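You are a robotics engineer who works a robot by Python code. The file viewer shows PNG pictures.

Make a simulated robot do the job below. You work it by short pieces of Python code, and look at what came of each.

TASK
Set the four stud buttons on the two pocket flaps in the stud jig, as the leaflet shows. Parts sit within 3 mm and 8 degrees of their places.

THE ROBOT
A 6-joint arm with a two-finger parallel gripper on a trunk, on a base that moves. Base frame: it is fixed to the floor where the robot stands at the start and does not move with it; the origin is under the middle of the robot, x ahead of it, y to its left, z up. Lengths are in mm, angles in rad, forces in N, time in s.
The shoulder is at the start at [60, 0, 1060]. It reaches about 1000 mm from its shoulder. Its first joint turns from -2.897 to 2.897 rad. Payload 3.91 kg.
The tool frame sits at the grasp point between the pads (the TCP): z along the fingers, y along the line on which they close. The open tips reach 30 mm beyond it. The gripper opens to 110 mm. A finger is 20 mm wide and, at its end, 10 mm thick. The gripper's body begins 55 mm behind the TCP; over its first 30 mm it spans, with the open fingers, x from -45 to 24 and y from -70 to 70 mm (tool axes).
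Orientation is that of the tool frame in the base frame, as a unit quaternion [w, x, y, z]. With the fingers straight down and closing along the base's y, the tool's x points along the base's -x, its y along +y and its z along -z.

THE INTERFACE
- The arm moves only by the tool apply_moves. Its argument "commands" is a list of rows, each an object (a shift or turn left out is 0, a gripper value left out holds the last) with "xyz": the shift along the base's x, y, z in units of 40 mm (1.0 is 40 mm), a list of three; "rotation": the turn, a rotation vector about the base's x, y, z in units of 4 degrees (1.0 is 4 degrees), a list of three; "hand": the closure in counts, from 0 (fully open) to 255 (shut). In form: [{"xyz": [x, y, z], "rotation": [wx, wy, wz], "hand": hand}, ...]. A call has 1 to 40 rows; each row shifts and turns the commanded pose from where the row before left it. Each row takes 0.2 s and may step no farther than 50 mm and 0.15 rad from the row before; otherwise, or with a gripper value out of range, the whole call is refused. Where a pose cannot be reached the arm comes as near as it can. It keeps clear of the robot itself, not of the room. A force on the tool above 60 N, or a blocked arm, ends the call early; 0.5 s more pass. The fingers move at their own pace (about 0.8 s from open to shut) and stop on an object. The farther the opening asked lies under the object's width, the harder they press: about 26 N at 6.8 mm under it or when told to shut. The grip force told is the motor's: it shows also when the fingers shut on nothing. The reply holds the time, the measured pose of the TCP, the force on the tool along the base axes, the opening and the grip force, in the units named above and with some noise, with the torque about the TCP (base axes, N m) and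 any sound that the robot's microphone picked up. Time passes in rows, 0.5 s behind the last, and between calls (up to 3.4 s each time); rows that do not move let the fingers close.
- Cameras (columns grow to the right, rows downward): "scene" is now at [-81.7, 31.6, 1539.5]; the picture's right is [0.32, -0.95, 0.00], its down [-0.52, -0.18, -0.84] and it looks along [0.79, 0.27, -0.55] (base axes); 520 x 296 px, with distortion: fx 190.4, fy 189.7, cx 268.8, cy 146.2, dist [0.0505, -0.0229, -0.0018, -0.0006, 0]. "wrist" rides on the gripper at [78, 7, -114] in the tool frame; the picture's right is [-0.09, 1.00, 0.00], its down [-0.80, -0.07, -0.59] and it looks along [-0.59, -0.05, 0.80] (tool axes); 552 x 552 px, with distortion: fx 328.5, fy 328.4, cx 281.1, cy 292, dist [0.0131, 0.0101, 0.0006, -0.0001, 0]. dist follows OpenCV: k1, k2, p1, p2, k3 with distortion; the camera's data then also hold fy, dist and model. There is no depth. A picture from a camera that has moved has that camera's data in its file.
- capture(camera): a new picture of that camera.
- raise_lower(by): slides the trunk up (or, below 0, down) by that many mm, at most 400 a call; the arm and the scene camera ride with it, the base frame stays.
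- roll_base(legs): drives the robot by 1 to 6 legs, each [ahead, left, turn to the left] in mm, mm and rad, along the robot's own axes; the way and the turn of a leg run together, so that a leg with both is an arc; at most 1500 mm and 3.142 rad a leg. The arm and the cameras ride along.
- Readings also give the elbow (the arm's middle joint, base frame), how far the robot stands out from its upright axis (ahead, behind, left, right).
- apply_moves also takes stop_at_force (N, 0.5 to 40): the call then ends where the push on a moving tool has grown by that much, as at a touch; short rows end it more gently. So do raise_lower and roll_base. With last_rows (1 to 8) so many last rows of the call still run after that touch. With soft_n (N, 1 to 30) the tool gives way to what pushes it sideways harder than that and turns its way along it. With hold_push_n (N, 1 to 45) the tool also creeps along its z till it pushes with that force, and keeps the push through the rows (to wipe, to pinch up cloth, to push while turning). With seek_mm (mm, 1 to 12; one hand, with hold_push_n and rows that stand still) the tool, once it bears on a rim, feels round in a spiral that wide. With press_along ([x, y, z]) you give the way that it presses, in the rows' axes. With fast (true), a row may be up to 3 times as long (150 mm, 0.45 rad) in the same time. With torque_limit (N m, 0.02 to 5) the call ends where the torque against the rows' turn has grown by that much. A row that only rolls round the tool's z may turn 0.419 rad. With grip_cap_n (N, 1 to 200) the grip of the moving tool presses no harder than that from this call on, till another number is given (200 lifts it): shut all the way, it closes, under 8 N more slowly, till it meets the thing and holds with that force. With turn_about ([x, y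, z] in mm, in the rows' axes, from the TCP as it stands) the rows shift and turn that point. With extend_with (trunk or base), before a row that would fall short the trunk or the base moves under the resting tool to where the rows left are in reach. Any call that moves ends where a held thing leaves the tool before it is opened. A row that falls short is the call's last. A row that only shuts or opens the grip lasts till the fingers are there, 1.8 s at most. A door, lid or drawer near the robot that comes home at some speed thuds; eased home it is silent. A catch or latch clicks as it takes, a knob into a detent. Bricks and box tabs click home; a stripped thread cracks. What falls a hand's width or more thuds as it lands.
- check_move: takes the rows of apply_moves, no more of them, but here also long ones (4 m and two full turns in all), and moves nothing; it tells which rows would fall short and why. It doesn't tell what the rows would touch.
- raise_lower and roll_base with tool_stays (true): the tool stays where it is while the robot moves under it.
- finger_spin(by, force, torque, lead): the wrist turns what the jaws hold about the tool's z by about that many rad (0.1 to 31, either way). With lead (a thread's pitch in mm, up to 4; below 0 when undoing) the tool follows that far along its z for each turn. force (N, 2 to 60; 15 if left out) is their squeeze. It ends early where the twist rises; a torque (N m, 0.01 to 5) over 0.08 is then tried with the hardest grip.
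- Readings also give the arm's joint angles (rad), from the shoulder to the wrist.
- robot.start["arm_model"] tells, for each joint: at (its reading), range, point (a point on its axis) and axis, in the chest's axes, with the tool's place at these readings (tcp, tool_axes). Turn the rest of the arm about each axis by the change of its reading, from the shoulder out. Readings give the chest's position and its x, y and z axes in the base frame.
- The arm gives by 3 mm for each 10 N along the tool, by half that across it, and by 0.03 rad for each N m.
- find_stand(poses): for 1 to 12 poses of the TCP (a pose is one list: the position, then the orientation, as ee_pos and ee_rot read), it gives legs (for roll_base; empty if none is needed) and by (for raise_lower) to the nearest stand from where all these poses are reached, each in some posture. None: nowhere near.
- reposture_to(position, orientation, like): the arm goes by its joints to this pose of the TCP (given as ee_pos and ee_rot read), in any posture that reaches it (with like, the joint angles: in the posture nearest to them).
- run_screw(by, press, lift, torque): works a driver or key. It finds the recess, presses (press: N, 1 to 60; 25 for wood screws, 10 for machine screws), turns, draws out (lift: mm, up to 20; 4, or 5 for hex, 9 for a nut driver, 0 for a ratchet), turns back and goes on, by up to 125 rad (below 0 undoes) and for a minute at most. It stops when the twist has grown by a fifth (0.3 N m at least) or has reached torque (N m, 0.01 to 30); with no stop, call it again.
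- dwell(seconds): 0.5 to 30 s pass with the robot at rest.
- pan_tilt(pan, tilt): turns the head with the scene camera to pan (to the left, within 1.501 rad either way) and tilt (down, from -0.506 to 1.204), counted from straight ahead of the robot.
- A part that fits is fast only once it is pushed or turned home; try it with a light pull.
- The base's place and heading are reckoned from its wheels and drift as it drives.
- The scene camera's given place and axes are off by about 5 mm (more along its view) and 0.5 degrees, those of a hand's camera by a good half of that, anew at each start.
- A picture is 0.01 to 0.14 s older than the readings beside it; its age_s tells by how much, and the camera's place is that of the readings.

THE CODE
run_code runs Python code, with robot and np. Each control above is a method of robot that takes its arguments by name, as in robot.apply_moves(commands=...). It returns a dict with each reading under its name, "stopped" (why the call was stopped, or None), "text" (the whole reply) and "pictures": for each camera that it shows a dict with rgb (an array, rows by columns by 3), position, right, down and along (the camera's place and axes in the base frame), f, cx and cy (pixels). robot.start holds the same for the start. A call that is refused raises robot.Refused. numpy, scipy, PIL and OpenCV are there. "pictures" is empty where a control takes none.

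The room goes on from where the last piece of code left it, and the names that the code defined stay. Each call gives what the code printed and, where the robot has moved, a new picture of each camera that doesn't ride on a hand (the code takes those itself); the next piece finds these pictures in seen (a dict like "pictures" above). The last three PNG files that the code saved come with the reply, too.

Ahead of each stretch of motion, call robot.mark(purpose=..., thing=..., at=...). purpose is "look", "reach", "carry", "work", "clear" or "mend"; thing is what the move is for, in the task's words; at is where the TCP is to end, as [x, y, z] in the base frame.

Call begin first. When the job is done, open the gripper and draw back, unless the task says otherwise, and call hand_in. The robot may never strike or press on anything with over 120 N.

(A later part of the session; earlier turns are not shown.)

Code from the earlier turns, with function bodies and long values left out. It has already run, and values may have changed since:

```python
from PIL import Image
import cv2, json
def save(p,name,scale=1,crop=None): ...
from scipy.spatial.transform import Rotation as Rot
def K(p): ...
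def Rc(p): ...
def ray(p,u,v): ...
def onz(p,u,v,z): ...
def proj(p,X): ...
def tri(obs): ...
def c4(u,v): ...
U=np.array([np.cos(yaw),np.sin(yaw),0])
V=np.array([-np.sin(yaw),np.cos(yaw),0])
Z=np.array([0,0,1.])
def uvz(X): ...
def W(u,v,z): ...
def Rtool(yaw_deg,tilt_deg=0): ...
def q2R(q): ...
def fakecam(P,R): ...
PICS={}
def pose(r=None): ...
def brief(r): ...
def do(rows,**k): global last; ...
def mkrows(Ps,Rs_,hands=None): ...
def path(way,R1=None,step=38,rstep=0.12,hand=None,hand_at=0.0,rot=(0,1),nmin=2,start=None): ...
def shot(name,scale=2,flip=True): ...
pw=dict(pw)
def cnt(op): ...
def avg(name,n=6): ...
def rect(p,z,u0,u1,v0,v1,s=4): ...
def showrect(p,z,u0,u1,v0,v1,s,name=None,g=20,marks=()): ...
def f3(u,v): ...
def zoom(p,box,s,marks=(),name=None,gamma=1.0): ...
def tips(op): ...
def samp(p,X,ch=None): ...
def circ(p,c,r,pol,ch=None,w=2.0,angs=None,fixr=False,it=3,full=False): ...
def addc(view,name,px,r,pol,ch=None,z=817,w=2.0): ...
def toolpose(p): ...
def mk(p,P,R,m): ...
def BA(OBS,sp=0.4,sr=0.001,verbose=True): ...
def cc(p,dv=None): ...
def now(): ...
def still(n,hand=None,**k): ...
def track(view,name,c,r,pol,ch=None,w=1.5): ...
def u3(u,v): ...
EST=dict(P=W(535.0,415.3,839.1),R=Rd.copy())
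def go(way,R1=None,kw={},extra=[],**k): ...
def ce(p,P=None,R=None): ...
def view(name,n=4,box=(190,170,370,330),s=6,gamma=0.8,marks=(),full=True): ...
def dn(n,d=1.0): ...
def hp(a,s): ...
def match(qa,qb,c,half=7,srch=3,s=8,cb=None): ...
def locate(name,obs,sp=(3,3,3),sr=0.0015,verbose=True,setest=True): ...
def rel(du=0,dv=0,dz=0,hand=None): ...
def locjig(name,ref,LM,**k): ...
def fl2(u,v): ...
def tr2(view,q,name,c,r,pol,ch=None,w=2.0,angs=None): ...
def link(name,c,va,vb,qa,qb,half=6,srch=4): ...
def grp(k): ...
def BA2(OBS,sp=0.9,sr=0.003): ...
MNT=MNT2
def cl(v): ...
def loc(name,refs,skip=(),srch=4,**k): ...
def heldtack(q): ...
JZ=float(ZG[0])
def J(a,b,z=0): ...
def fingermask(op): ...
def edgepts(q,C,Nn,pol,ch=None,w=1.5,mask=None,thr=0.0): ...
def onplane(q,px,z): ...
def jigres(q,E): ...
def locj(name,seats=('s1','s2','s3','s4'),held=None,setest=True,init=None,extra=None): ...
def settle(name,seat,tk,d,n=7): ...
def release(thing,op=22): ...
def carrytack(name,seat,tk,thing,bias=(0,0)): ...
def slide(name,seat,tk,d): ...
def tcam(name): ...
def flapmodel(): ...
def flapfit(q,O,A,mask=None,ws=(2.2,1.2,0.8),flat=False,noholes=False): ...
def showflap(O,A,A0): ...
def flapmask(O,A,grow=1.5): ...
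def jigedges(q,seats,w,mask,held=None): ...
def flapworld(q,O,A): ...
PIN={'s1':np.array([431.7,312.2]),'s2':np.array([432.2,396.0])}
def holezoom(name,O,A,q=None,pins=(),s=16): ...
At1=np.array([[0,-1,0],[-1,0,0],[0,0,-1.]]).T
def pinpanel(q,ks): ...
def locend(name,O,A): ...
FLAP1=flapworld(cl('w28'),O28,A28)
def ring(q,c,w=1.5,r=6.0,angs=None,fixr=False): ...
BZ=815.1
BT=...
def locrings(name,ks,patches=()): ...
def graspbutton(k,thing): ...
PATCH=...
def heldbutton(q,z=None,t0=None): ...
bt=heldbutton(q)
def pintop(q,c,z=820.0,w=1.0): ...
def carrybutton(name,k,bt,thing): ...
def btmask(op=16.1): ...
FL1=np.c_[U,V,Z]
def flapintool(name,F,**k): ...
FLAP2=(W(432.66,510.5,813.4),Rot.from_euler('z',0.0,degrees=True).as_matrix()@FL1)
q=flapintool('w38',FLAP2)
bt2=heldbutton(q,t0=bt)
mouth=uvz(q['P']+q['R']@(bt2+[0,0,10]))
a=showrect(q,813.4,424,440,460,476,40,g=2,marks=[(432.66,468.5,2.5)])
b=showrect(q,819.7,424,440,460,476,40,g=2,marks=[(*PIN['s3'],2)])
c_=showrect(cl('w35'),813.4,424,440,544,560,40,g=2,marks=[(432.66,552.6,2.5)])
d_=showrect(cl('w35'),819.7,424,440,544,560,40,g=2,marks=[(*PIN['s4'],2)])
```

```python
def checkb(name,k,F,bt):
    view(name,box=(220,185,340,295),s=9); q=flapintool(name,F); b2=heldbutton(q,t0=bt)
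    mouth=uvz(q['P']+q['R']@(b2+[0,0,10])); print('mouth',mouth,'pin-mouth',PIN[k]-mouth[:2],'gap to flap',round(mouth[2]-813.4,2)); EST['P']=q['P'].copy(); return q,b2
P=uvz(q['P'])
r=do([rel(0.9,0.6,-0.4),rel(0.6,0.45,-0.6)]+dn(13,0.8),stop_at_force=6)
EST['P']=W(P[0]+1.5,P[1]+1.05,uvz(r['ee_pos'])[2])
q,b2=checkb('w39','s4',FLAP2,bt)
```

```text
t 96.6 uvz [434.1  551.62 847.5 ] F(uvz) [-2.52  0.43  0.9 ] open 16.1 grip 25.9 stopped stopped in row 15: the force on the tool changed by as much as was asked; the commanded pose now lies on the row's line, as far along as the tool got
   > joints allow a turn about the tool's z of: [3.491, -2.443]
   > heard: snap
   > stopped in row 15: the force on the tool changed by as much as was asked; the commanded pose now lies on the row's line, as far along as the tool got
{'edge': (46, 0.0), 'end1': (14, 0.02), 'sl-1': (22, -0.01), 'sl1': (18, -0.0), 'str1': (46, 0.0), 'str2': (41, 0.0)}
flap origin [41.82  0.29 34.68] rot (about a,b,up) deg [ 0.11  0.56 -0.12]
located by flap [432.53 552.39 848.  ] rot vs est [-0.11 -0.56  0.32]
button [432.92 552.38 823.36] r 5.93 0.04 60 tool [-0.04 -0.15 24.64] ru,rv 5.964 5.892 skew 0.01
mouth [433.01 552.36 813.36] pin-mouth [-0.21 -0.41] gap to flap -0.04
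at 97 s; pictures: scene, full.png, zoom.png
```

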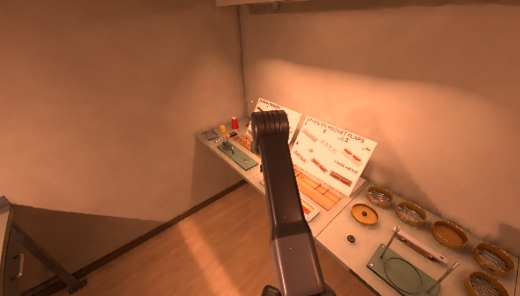

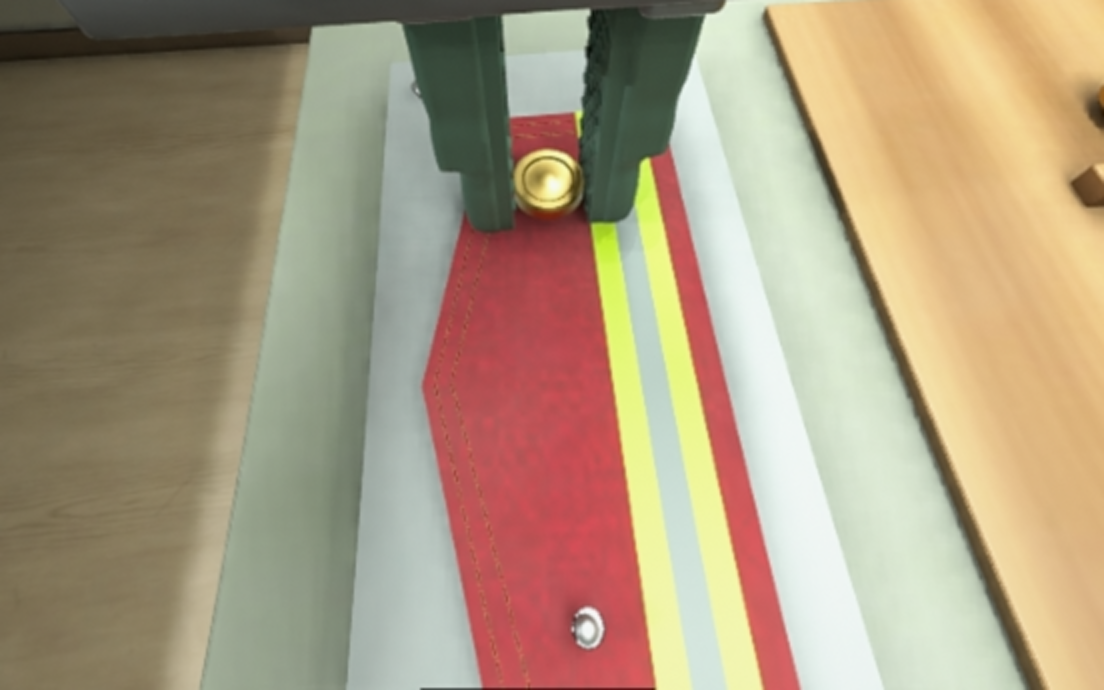

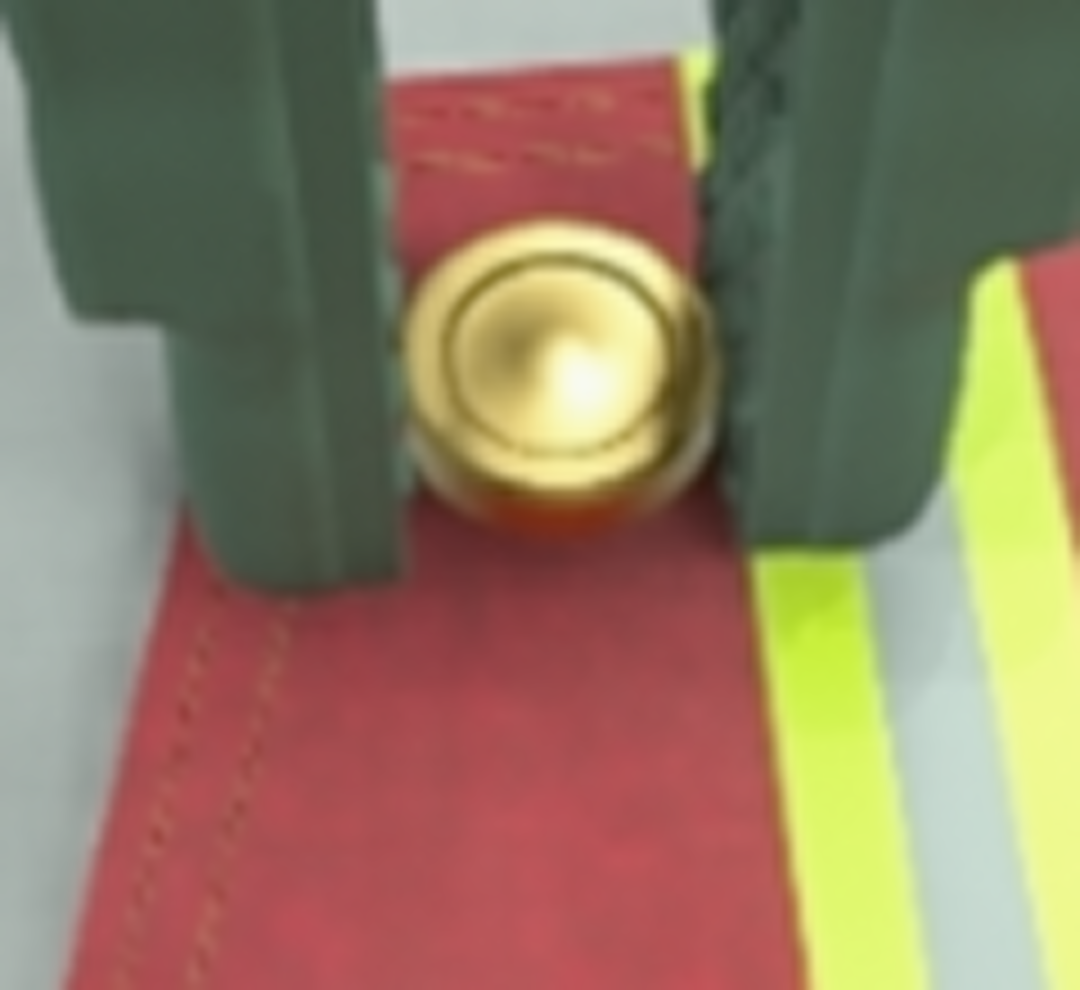

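```python
robot.mark(purpose='work',thing='first stud button',at=(EST['P']+[0,0,1.8]).tolist())
r=do([rel(0,0,0.9),rel(0,0,0.9),rel(),rel(),rel()])
print(r['moment'])
EST['P']=EST['P']+[0,0,1.8]
view('w40',box=(220,185,340,295),s=9); q=flapintool('w40',FLAP2); b2=heldbutton(q,t0=bt)
for v in('w38','w39','w40'):
    qj=locj(v,(),extra=btmask(),setest=False); O,A=flapfit(tcam(v),qj['R'].T@(FLAP2[0]-qj['P']),At1,btmask(),noholes=True); flapworld(qj,O,A)
```

```text
t 98.0 uvz [433.22 552.39 850.3 ] F(uvz) [-0.58  0.02  0.8 ] open 16.1 grip 26.1 stopped None
   > mean force: [-0.27, 0.27, 0.58]
   > joints allow a turn about the tool's z of: [3.491, -2.443]
[0.03, 0.03, 0.04]
{'edge': (46, 0.0), 'end1': (14, 0.0), 'sl-1': (23, 0.0), 'sl1': (17, -0.01), 'str1': (46, -0.0), 'str2': (41, 0.01)}
flap origin [41.84  0.39 35.2 ] rot (about a,b,up) deg [ 0.92  0.69 -0.36]
located by flap [432.37 552.9  847.93] rot vs est [-0.92 -0.69  0.56]
button [432.82 552.55 823.29] r 5.91 0.05 60 tool [-0.04 -0.15 24.64] ru,rv 5.979 5.855 skew 0.01
w38 located [430.94 550.89 857.66] rot vs est [-0.11 -0.01  0.19] [('front', 47, 0.0, 0.06), ('back', 57, -0.0, 0.06)]
{'edge': (49, -0.0), 'end1': (16, -0.0), 'sl-1': (24, -0.0), 'sl1': (16, -0.0), 'str1': (49, 0.0), 'str2': (43, -0.0)}
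holes [432.66 468.66 813.62] [432.6  552.66 813.68] flap rot (u,v,z) deg [0.04 0.77 0.04]
code29:22: RuntimeWarning: invalid value encountered in cast
  pe=np.clip(proj(q,X[:,e]).round().astype(int),0,551); ok&=mask[pe[:,1],pe[:,0]]==0
w39 located [433.26 552.29 848.23] rot vs est [-0.05 -0.01  0.2 ] [('front', 50, 0.0, 0.06), ('back', 54, -0.0, 0.05)]
{'edge': (46, -0.0), 'end1': (14, -0.01), 'sl-1': (22, 0.0), 'sl1': (18, 0.0), 'str1': (46, 0.0), 'str2': (41, 0.0)}
holes [432.89 468.45 813.56] [433.07 552.45 813.6 ] flap rot (u,v,z) deg [ 0.03  0.52 -0.13]
w40 located [433.63 551.67 849.65] rot vs est [-0.09 -0.07  0.19] [('front', 50, 0.0, 0.06), ('back', 54, -0.0, 0.04)]
{'edge': (46, 0.0), 'end1': (14, 0.02), 'sl-1': (23, 0.0), 'sl1': (17, -0.01), 'str1': (46, 0.0), 'str2': (41, 0.0)}
holes [433.01 467.78 813.91] [433.55 551.77 815.12] flap rot (u,v,z) deg [ 0.82  0.62 -0.36]
at 98 s; pictures: scene, full.png, zoom.png
```

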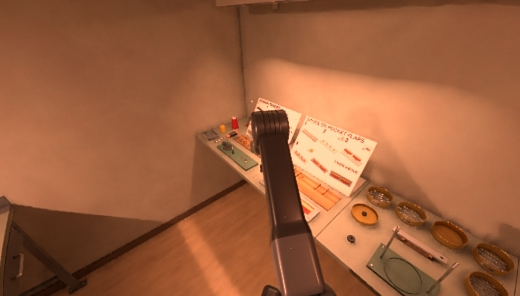

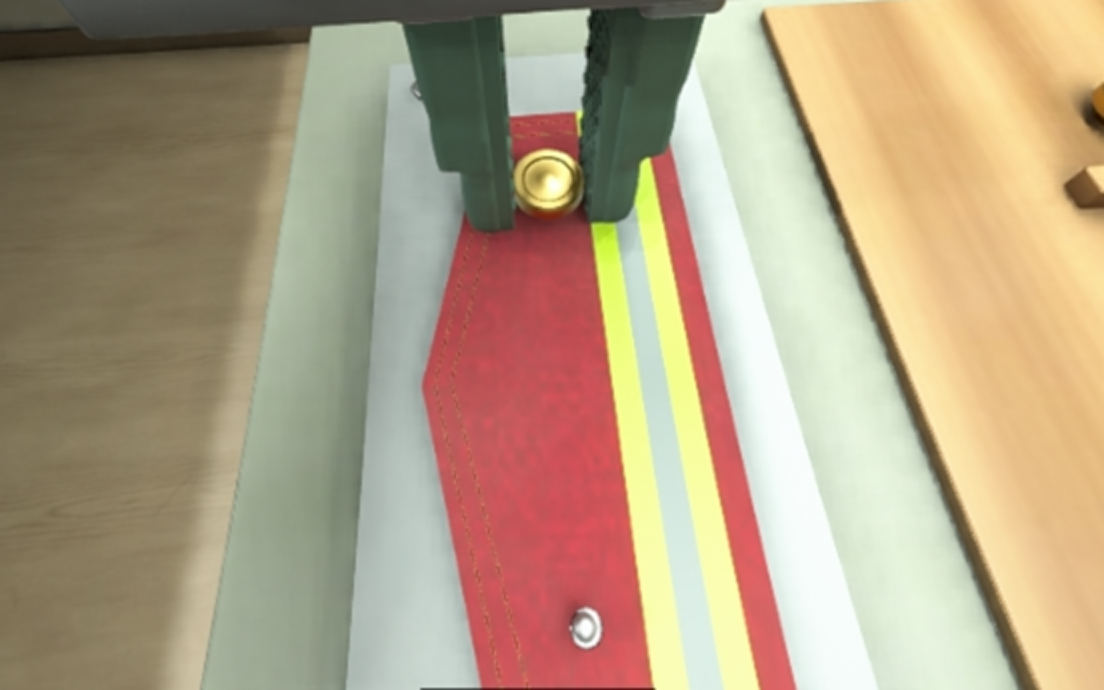

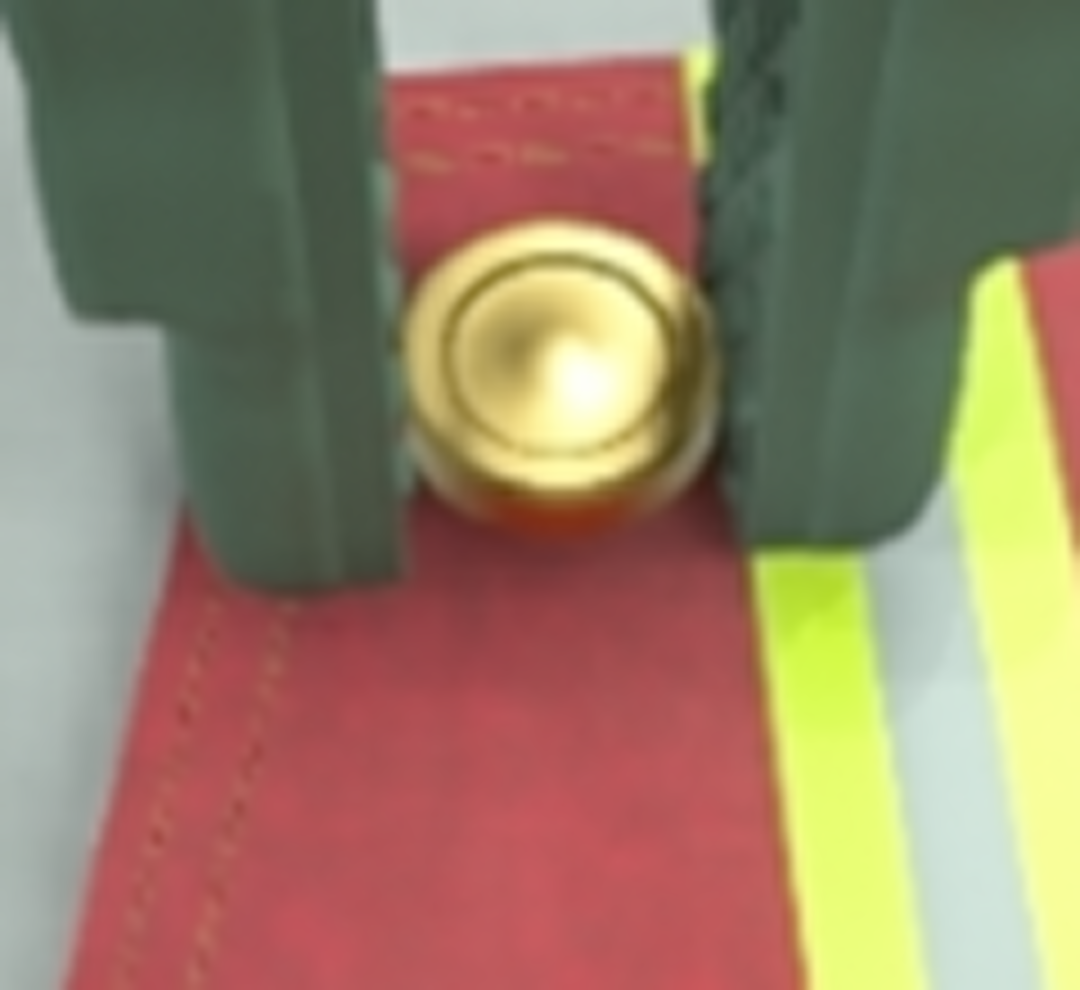

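```python
import warnings; warnings.filterwarnings('ignore')
for v in('w38','w39','w40'):
    qq=cl(v); a=np.arange(-6,6.1,1.)
    px,_=edgepts(qq,np.c_[432+a,np.full(len(a),602.2),np.full(len(a),JZ)],np.tile([0,1.],(len(a),1)),-1,(-0.3,0,1),3,None,2)
    print(v,uvz(qq['P']),'s3',pintop(qq,PIN['s3'],819.7),'jig end',np.median(onplane(qq,px,JZ)[:,1]) if len(px) else None)
r=do([rel(-0.6,0,-0.3),rel(-0.5,0,-0.5)]+dn(8,0.9),stop_at_force=14)
EST['P']=W(432.5,551.8,848.1)
view('w41',box=(220,185,340,295),s=9)
def jigflap(v,F,mask=None):
    m=btmask(PICS[v]['open']); qj=locj(v,(),extra=m); O,A=flapfit(tcam(v),qj['R'].T@(F[0]-qj['P']),qj['R'].T@F[1],m,noholes=True); return qj,flapworld(qj,O,A)
q,Fw=jigflap('w41',FLAP2); b2=heldbutton(q,t0=bt); print('s3',pintop(q,PIN['s3'],819.7))
```

```text
w38 [430.94 550.89 857.66] s3 (array([432.27, 468.18]), np.float64(2.39)) jig end 602.0
w39 [433.26 552.29 848.23] s3 (array([432.28, 468.59]), np.float64(2.26)) jig end 602.25
w40 [433.63 551.67 849.65] s3 (array([433.53, 467.71]), np.float64(2.27)) jig end 601.95
t 100.2 uvz [432.59 551.24 847.5 ] F(uvz) [-0.25  0.66 14.5 ] open 16.1 grip 25.5 stopped None
   > joints allow a turn about the tool's z of: [3.491, -2.443]
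w41 located [432.77 551.82 847.53] rot vs est [ 0.03 -0.1   0.21] [('front', 50, -0.01, 0.06), ('back', 55, 0.0, 0.06)]
{'edge': (46, 0.0), 'end1': (14, -0.0), 'sl-1': (22, 0.0), 'sl1': (17, -0.0), 'str1': (46, -0.0), 'str2': (41, 0.0)}
holes [432.9  467.88 813.55] [432.94 551.88 813.48] flap rot (u,v,z) deg [-0.05  0.58 -0.03]
button [432.98 551.98 822.89] r 5.95 0.05 60 tool [-0.14 -0.17 24.64] ru,rv 5.976 5.935 skew -0.014
s3 (array([432.54, 467.6 ]), np.float64(2.3))
at 100 s; pictures: scene, full.png, zoom.png
```

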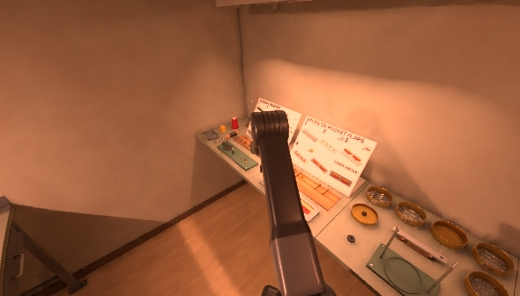

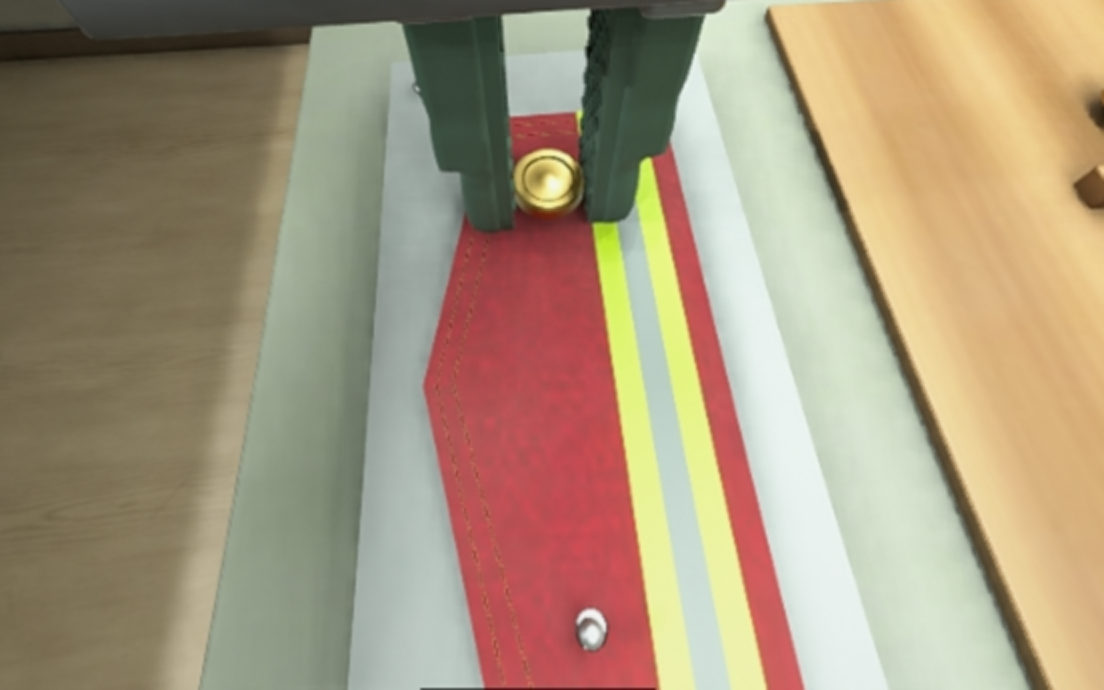

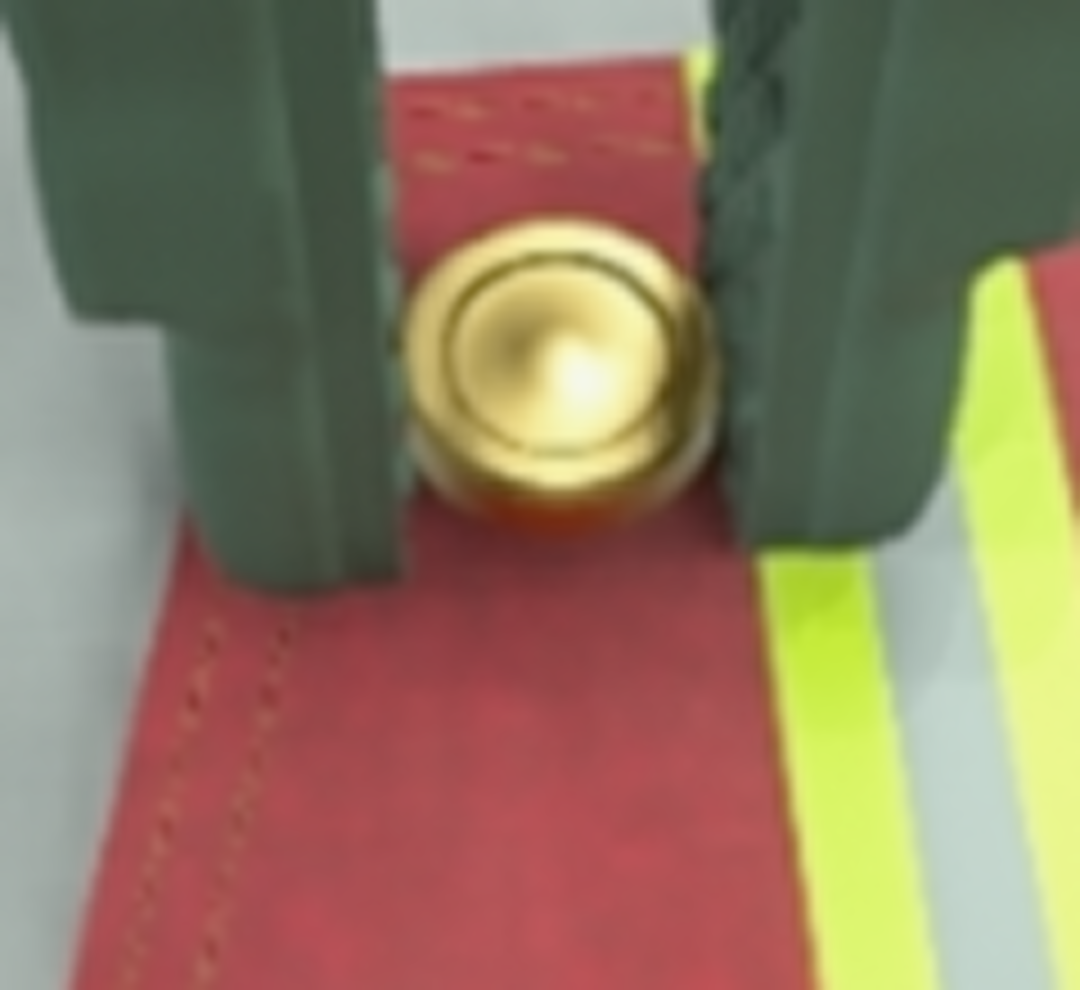

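```python
FLAP2=(W(432.9,509.95,813.4),Rot.from_euler('z',-0.03,degrees=True).as_matrix()@FL1)
robot.mark(purpose='clear',thing='first stud button',at=W(432.7,551.8,870).tolist())
r=do([rel(0,0,3.2),rel(0,0,2.6),rel(),rel(hand=cnt(29))])
EST['P']=W(432.6,551.7,848.0)
def tobutton(name,k,thing):
    P=uvz(EST['P']); b=BT[k]
    robot.mark(purpose='reach',thing=thing,at=W(b[0],b[1],840).tolist())
    go([(P[0],P[1],905),(b[0],b[1],900),(b[0],b[1],857)],step=42)
    return view(name)
q=tobutton('w42','b3','second stud button')
```

```text
t 101.5 uvz [432.61 551.82 847.9 ] F(uvz) [ 0.5  -0.29 -0.4 ] open 29.4 grip 0.3 stopped None
   > mean force: [-0.4, 0.16, 0.17]
   > joints allow a turn about the tool's z of: [3.491, -2.443]
t 103.4 uvz [599.53 570.83 856.8 ] F(uvz) [ 0.29 -0.52  0.6 ] open 29.4 grip 0.2 stopped None
   > joints allow a turn about the tool's z of: [3.665, -2.269]
   est [597.2  568.75 857.  ] cam-TCP [598.53 569.07 857.29] rot err [-0.15  0.18  0.24] 7 rows [1.0, 1.7, -0.003]
at 103 s; pictures: scene, full.png, zoom.png
```

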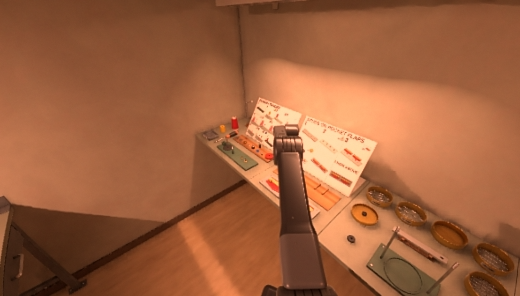

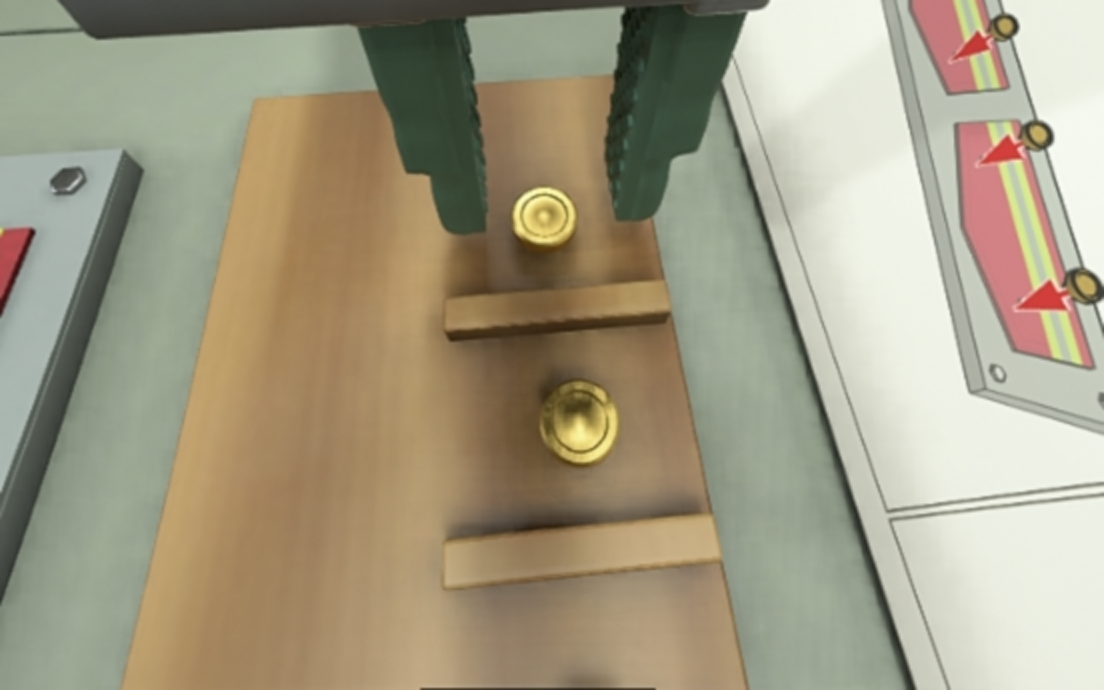

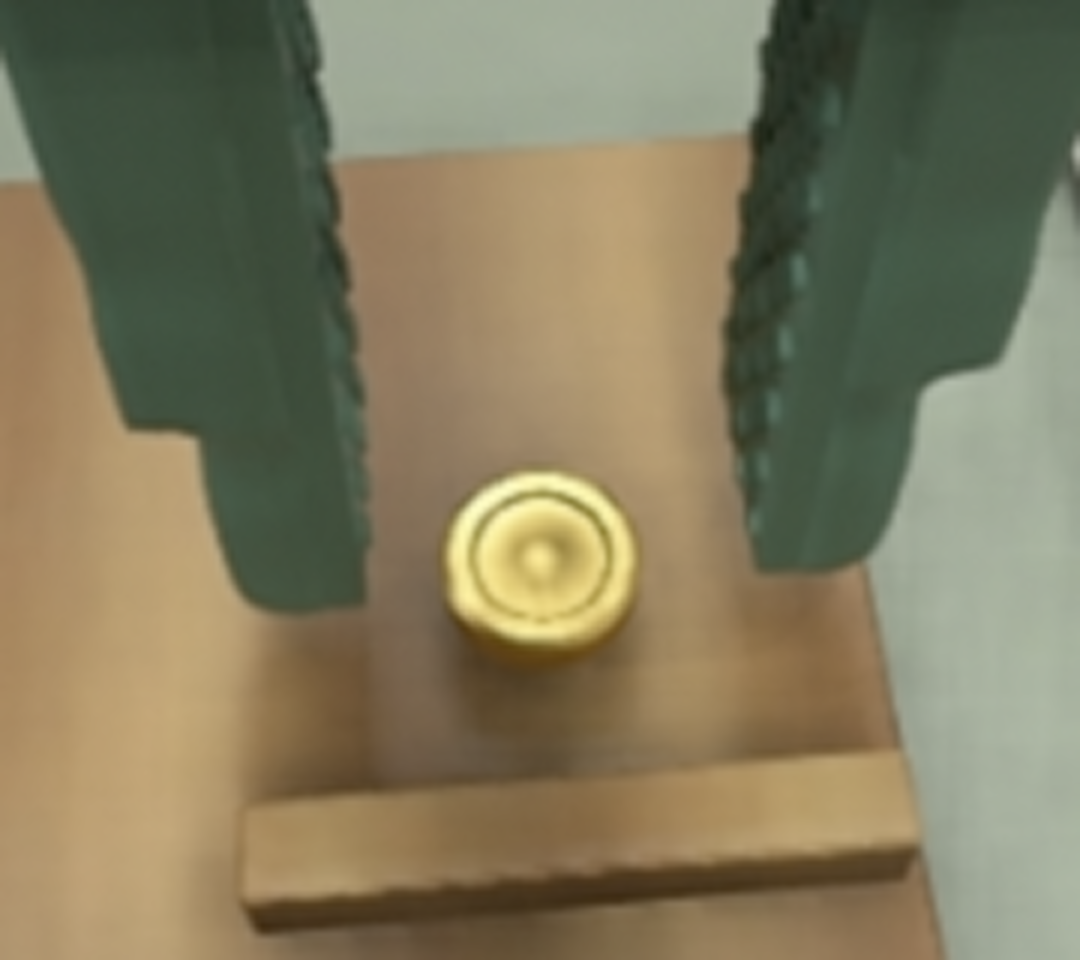

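```python
e0=EST['P'].copy(); q=locrings('w42',('b2','b3'),[p_ for p_ in PATCH if p_[0][2]!=BZ])
EST['P']=0.7*q['P']+0.3*e0
graspbutton('b3','second stud button'); e0=EST['P'].copy()
view('w43',box=(230,195,330,285),s=11,full=False)
PATCH2=[((571.3,549.6,815),'w42'),((571.3,542,815),'w42'),((625,549.6,815),'w42'),((511,615.5,805.2),'w42'),((571.3,501.6,815),'w42'),((571.3,494,815),'w42'),((625,501.6,815),'w42'),((481.7,602,811),'w42')]
q=locrings('w43',('b2',),PATCH2); bt=heldbutton(q)
```

```text
b2 [600.25 519.04 815.1 ] 0.05 58
b3 [597.03 568.1  815.1 ] 0.04 60
[571.3 549.6 815. ] [570.97 548.83 815.  ] 0.96
[571.3 542.  815. ] [570.79 540.35 815.  ] 0.72
[625.  549.6 815. ] [624.8  548.77 815.  ] 0.93
[511.  615.5 805.2] [510.62 614.44 805.2 ] 0.91
[481.7 602.  811. ] [480.96 600.77 811.  ] 0.87
located [598.3  569.98 856.61] shift [ 0.43  1.07 -0.54] rot(uvz) [ 0.05  0.08 -0.1 ] res px [0.15 0.36 0.4  1.47 0.02 0.37 0.25]
t 105.3 uvz [597.97 569.51 839.6 ] F(uvz) [-1.02 -0.22  0.3 ] open 15.6 grip 26.3 stopped None
   > mean force: [0.02, -0.12, 0.15]
   > joints allow a turn about the tool's z of: [3.665, -2.269]
   est [597.2  568.75 840.3 ] cam-TCP [598.29 569.75 840.19] rot err [-0.19  0.12 -0.3 ] 7 rows [1.0, 1.7, -0.003]
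b2 [600.6  519.39 815.1 ] 0.04 60
[571.3 549.6 815. ] None 0
[571.3 542.  815. ] [571.35 541.   815.  ] 0.97
[625.  549.6 815. ] [624.74 549.01 815.  ] 0.94
[511.  615.5 805.2] [510.59 614.73 805.2 ] 0.86
[571.3 501.6 815. ] [571.56 500.81 815.  ] 0.97
[571.3 494.  815. ] [571.6  493.18 815.  ] 0.98
[625.  501.6 815. ] [624.97 501.05 815.  ] 0.97
[481.7 602.  811. ] [481.33 600.58 811.  ] 0.99
located [597.91 569.94 840.54] shift [0.17 0.69 0.29] rot(uvz) [-0.12 -0.07 -0.3 ] res px [0.25 0.24 0.19 0.52 0.12 0.14 0.17 0.2 ]
button [598.12 569.33 815.1 ] r 5.94 0.05 60 tool [ 0.51 -0.18 25.44] ru,rv 5.944 5.939 skew 0.016
at 105 s; pictures: scene, zoom.png
```

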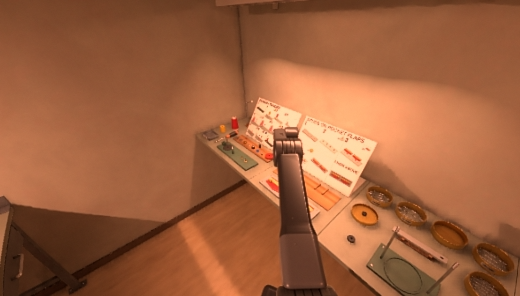

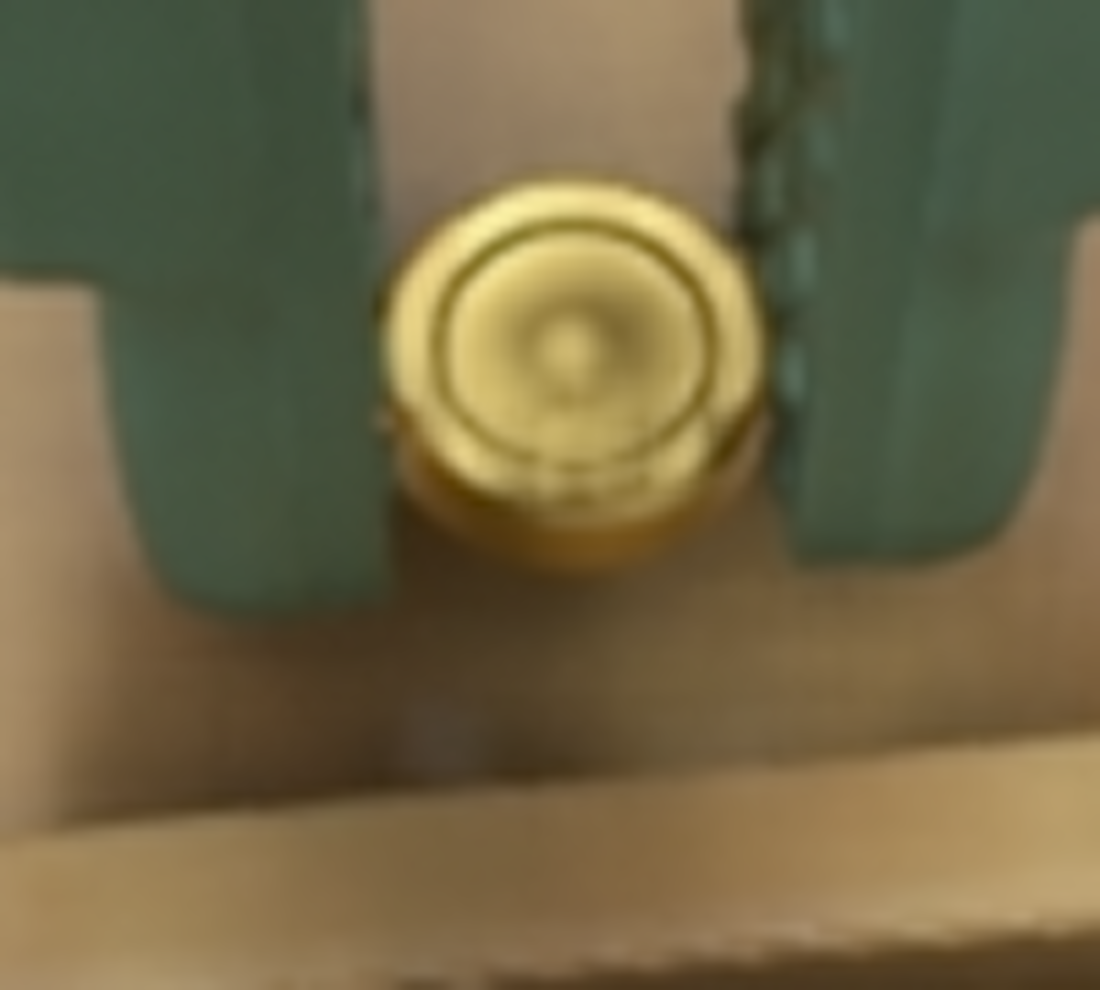

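```python
bt=np.array([0.68,-0.15,25.1]); PIN['s3']=np.array([432.52,467.67])
EST['P']=0.6*q['P']+0.4*e0
carrybutton('w44','s3',bt,'second stud button'); e0=EST['P'].copy()
q=flapintool('w44',FLAP2); bt2=heldbutton(q,t0=bt)
mouth=uvz(q['P']+q['R']@(bt2+[0,0,10])); print('mouth',mouth,'pin-mouth',PIN['s3']-mouth[:2])
print('s2 pin',pintop(q,PIN['s2'],819.7),'first button',ring(q,(432.9,551.95,823.2),1.5))
qj,Fw=jigflap('w44',FLAP2); _=jigflap('w44',FLAP1); print('s2 pin',pintop(qj,PIN['s2'],819.7))
```

```text
t 107.5 uvz [430.66 465.21 857.9 ] F(uvz) [0.03 0.36 0.  ] open 15.6 grip 26.0 stopped None
   > joints allow a turn about the tool's z of: [3.491, -2.269]
   est [432.37 468.35 857.9 ] cam-TCP [432.78 467.06 858.23] rot err [-0.36  0.22 -0.35] 9 rows [1.0, 1.7, -0.003]
{'edge': (12, -0.03), 'end-1': (19, 0.0), 'sl-1': (9, -0.0), 'str1': (13, -0.05), 'str2': (19, -0.0)}
flap origin [-43.47  -0.8   43.34] rot (about a,b,up) deg [0.1  1.02 0.53]
located by flap [430.9  466.57 856.79] rot vs est [-0.11 -1.02 -0.36]
button [431.55 465.82 831.7 ] r 5.95 0.05 60 tool [ 0.7  -0.21 25.1 ] ru,rv 5.979 5.922 skew 0.045
mouth [431.72 465.8  821.7 ] pin-mouth [0.8  1.87]
s2 pin (array([432.24, 395.51]), np.float64(2.35)) first button (array([432.93, 552.41, 823.2 ]), np.float64(5.940502145741707), np.float64(0.18505055764222522), np.int64(52))
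w44 located [431.68 467.7  857.39] rot vs est [-0.26  0.01 -0.28] [('front', 50, 0.0, 0.07), ('back', 56, 0.0, 0.05)]
{'edge': (12, -0.04), 'end-1': (19, 0.0), 'sl-1': (9, -0.0), 'str1': (13, -0.05), 'str2': (20, 0.0)}
holes [432.87 468.98 813.97] [432.8  552.98 813.82] flap rot (u,v,z) deg [-0.1   1.04  0.05]
w44 located [431.68 467.7  857.39] rot vs est [-0.26  0.01 -0.28] [('front', 50, 0.0, 0.07), ('back', 56, 0.0, 0.05)]
{'edge': (23, -0.0), 'end1': (19, 0.0), 'sl1': (22, 0.0), 'str1': (23, 0.0), 'str2': (22, 0.0)}
holes [432.23 312.73 813.58] [432.48 396.73 813.73] flap rot (u,v,z) deg [ 0.1   0.8  -0.17]
s2 pin (array([432.49, 396.58]), np.float64(2.39))
at 107 s; pictures: scene, full.png, zoom.png
```

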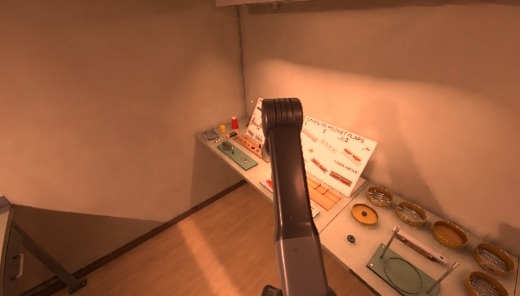

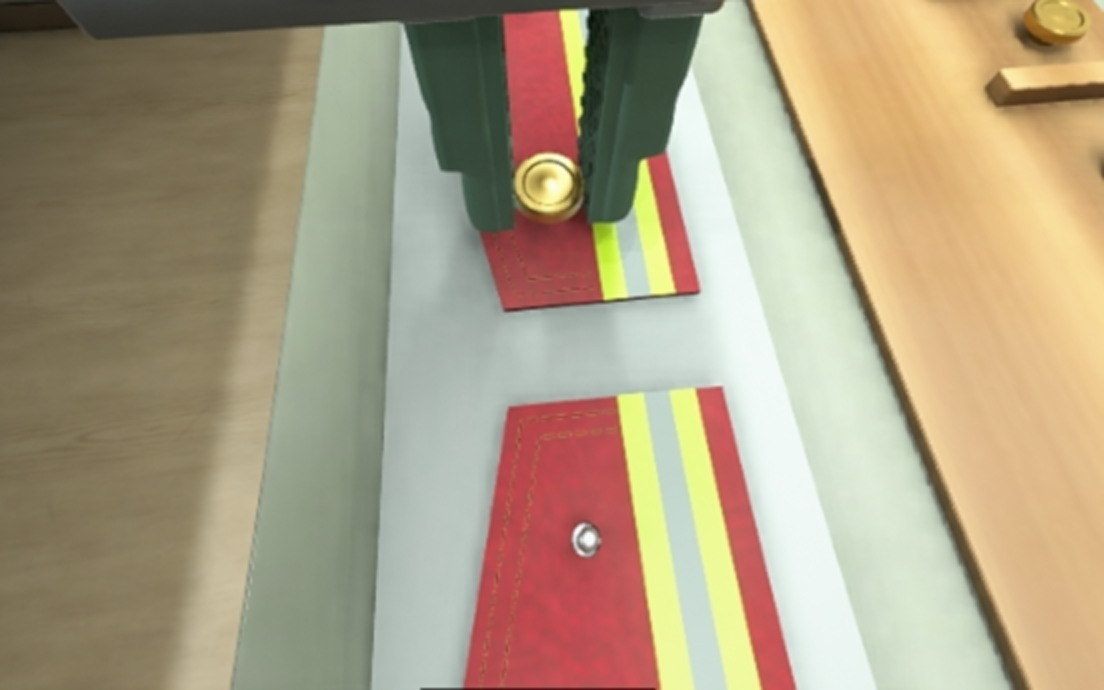

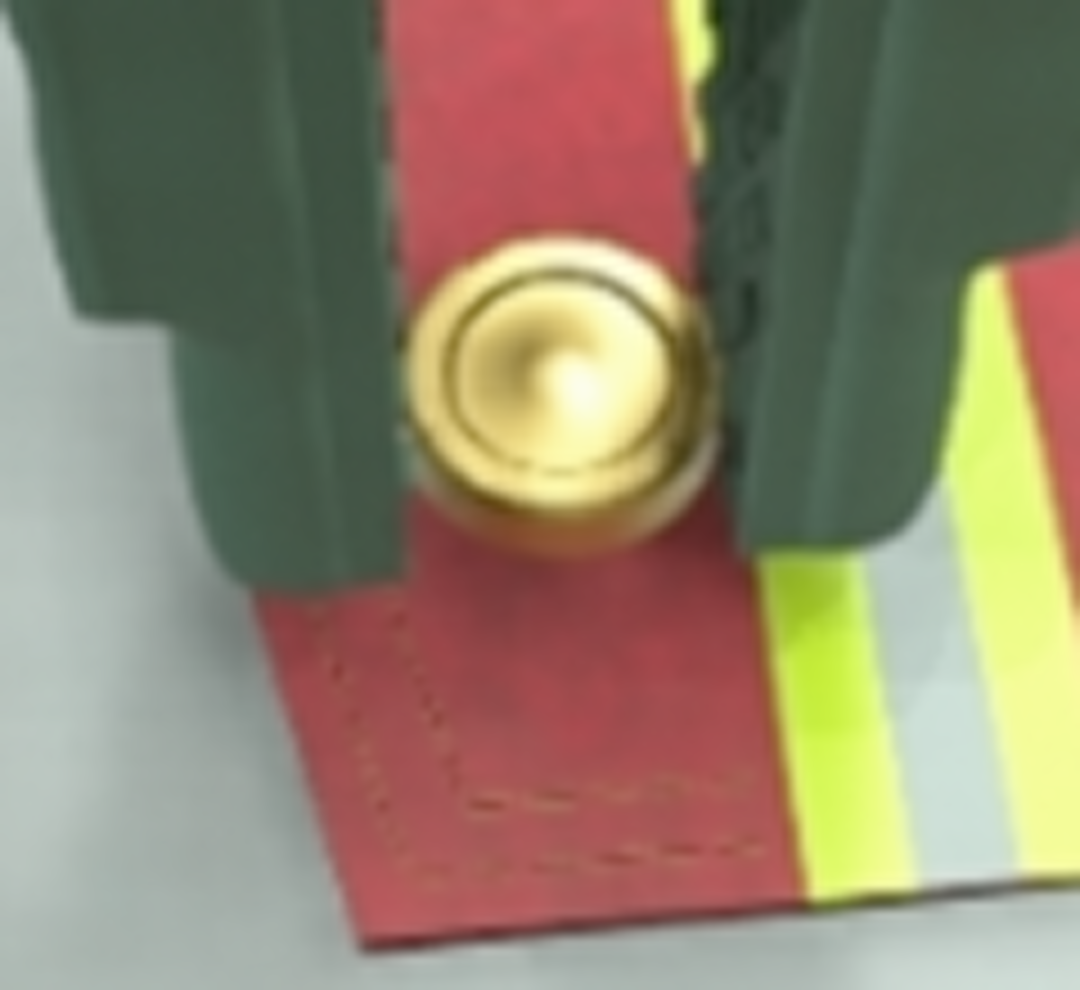

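```python
P=uvz(q['P'])
r=do([rel(0.35,0.9,-0.2),rel(0.2,0.55,-0.5)]+dn(15,0.8),stop_at_force=8)
EST['P']=W(P[0]+1.1,P[1]+1.6,uvz(r['ee_pos'])[2])
def checkj(name,F,bt,vref=None):
    view(name,box=(220,185,340,295),s=9); q,Fw=jigflap(name,F)
    if vref is not None:
        c,_=pintop(q,PIN[vref],819.7); dv=PIN[vref][1]-c[1]; print('pin',vref,c,'dv',round(dv,2)); PICS[name]['locP']=q['P']+W(0,dv,0); q=cl(name); EST['P']=q['P'].copy()
    b2=heldbutton(q,t0=bt); mouth=uvz(q['P']+q['R']@(b2+[0,0,10])); print('mouth',mouth,'gap to flap',round(mouth[2]-813.5,2)); return q,mouth
PIN['s2']=np.array([432.45,395.5])
q,mouth=checkj('w45',FLAP2,bt,'s2')
```

```text
t 111.7 uvz [431.43 469.19 847.  ] F(uvz) [ 0.4  -0.92  1.1 ] open 15.6 grip 25.6 stopped stopped in row 17: the force on the tool changed by as much as was asked; the commanded pose now lies on the row's line, as far along as the tool got
   > joints allow a turn about the tool's z of: [3.491, -2.269]
   > heard: snap
   > stopped in row 17: the force on the tool changed by as much as was asked; the commanded pose now lies on the row's line, as far along as the tool got
w45 located [431.73 468.86 848.28] rot vs est [-0.16 -0.02 -0.25] [('front', 49, -0.0, 0.07), ('back', 56, 0.0, 0.05)]
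{'edge': (12, -0.0), 'end-1': (19, -0.0), 'sl-1': (8, -0.01), 'str1': (12, -0.02), 'str2': (16, -0.0)}
holes [432.24 467.23 814.09] [432.56 551.22 814.59] flap rot (u,v,z) deg [ 0.34  1.01 -0.21]
pin s2 [432.52 394.81] dv 0.69
button [431.93 468.78 823.18] r 5.94 0.05 60 tool [ 0.7 -0.2 25.1] ru,rv 5.952 5.933 skew 0.012
mouth [431.93 468.76 813.18] gap to flap -0.32
at 112 s; pictures: scene, full.png, zoom.png
```

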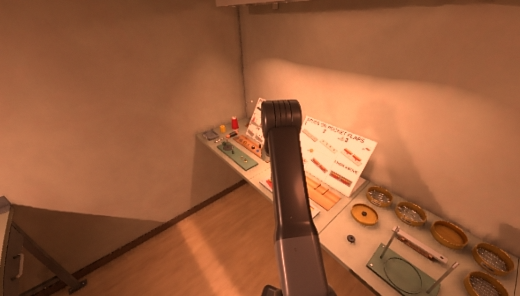

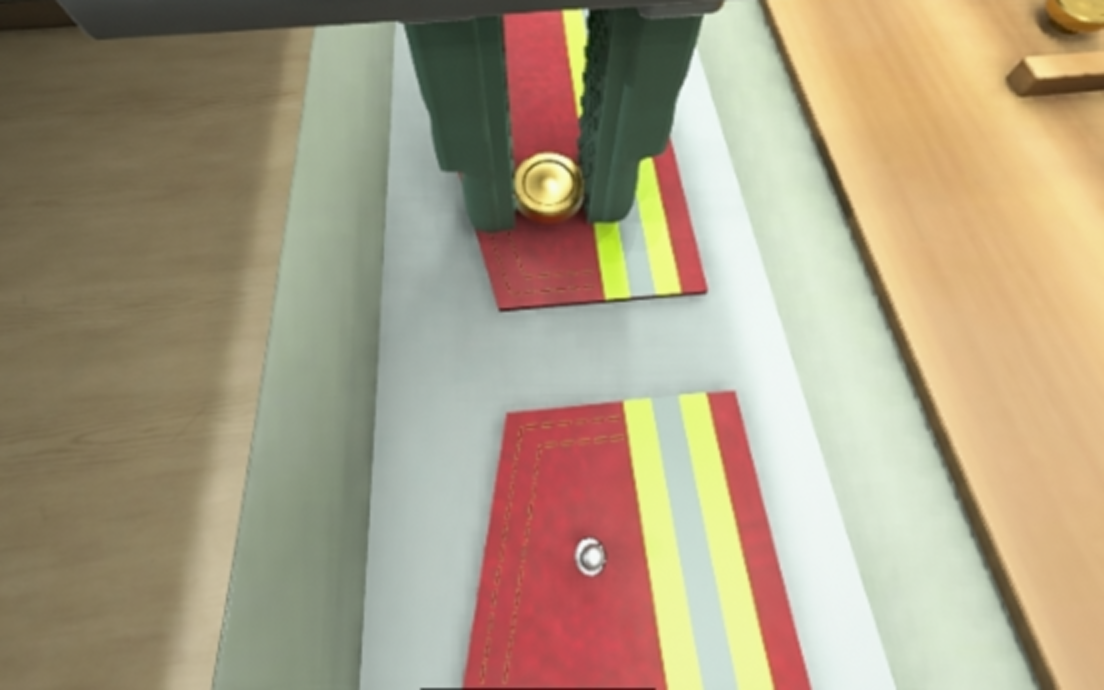

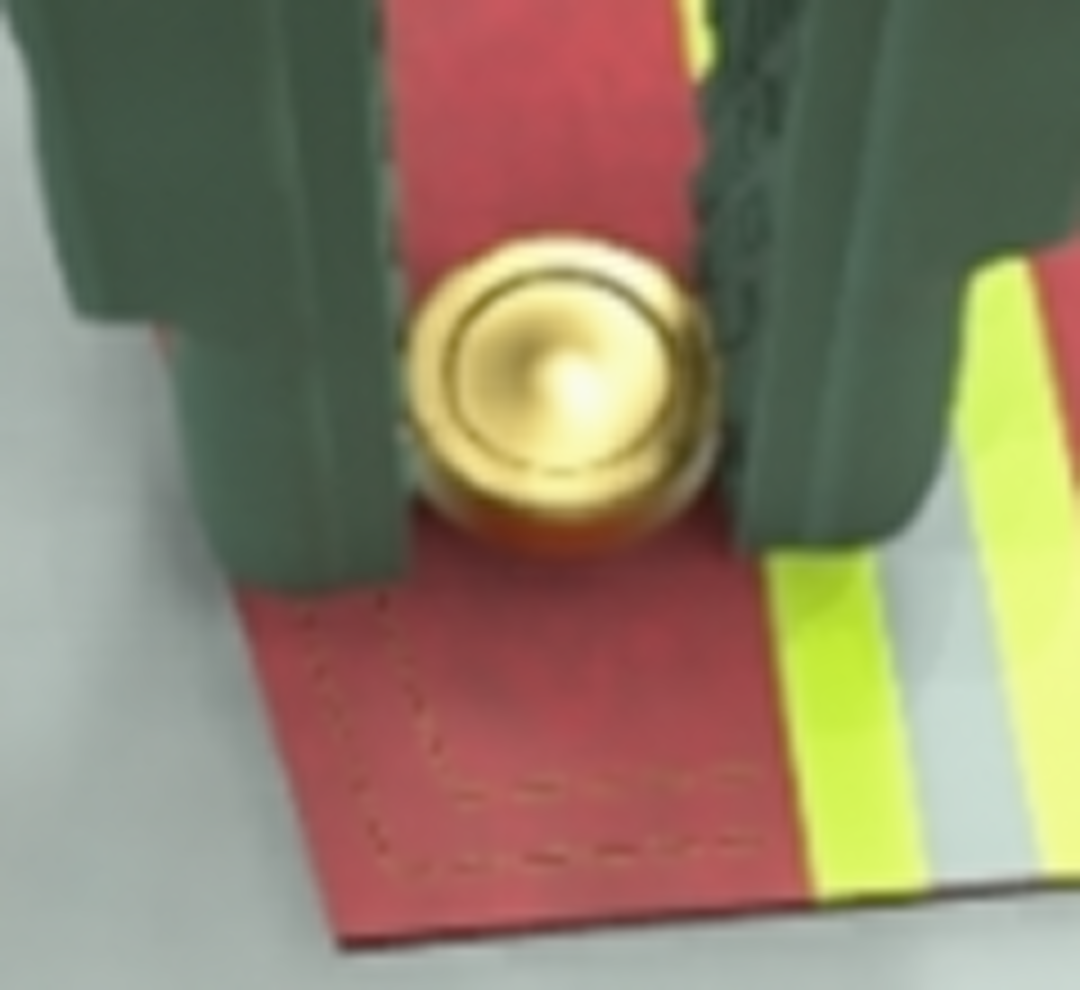

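```python
robot.mark(purpose='work',thing='second stud button',at=(EST['P']+[0,0,1.8]).tolist())
r=do([rel(0.1,-0.2,0.9),rel(0.1,-0.2,1.0),rel(),rel()])
EST['P']=EST['P']+W(0.2,-0.4,1.8)
q,mouth=checkj('w46',FLAP2,bt,'s2')
def cmp(va,vb,name='a.png'):
    a=zoom(tcam(va),(170,130,380,270),4,gamma=0.8)[::-1,::-1]; b=zoom(tcam(vb),(170,130,380,270),4,gamma=0.8)[::-1,::-1]
    d=np.clip(128+3*(b.astype(int)-a.astype(int)),0,255).astype(np.uint8); Image.fromarray(np.hstack([b,d])).save(name)
cmp('w45','w46')
for v in('w45','w46'):
    O,A=flapfit(tcam(v),cl(v)['R'].T@(FLAP2[0]-cl(v)['P']),At1,btmask(),noholes=True); print(v,'hole in tool',O-42*A[:,1],'end',O-67.5*A[:,1])
```

```text
t 112.5 uvz [432.47 468.74 848.6 ] F(uvz) [0.71 0.16 0.  ] open 15.6 grip 26.0 stopped None
   > mean force: [-0.7, 0.1, -0.26]
   > joints allow a turn about the tool's z of: [3.491, -2.269]
w46 located [432.15 469.06 849.4 ] rot vs est [-0.22  0.05 -0.27] [('front', 50, 0.0, 0.06), ('back', 55, -0.0, 0.04)]
{'edge': (11, -0.01), 'end-1': (19, -0.0), 'sl-1': (8, 0.01), 'str1': (11, 0.01), 'str2': (17, 0.04)}
holes [432.42 467.86 815.06] [432.63 551.86 815.15] flap rot (u,v,z) deg [ 0.06  0.97 -0.14]
pin s2 [432.53 395.66] dv -0.16
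button [432.31 468.09 824.3 ] r 5.94 0.04 60 tool [ 0.7  -0.19 25.1 ] ru,rv 5.955 5.925 skew 0.005
mouth [432.3  468.05 814.3 ] gap to flap 0.8
{'edge': (12, -0.0), 'end-1': (19, -0.0), 'sl-1': (8, 0.0), 'str1': (12, -0.02), 'str2': (18, -0.01)}
w45 hole in tool [ 1.52 -0.53 34.24] end [27.02 -0.62 34.45]
{'edge': (12, -0.01), 'end-1': (19, -0.0), 'sl-1': (8, 0.0), 'str1': (11, 0.01), 'str2': (18, 0.02)}
w46 hole in tool [ 1.09 -0.32 34.38] end [26.59 -0.46 34.39]
at 113 s; pictures: scene, full.png, zoom.png, a.png
```

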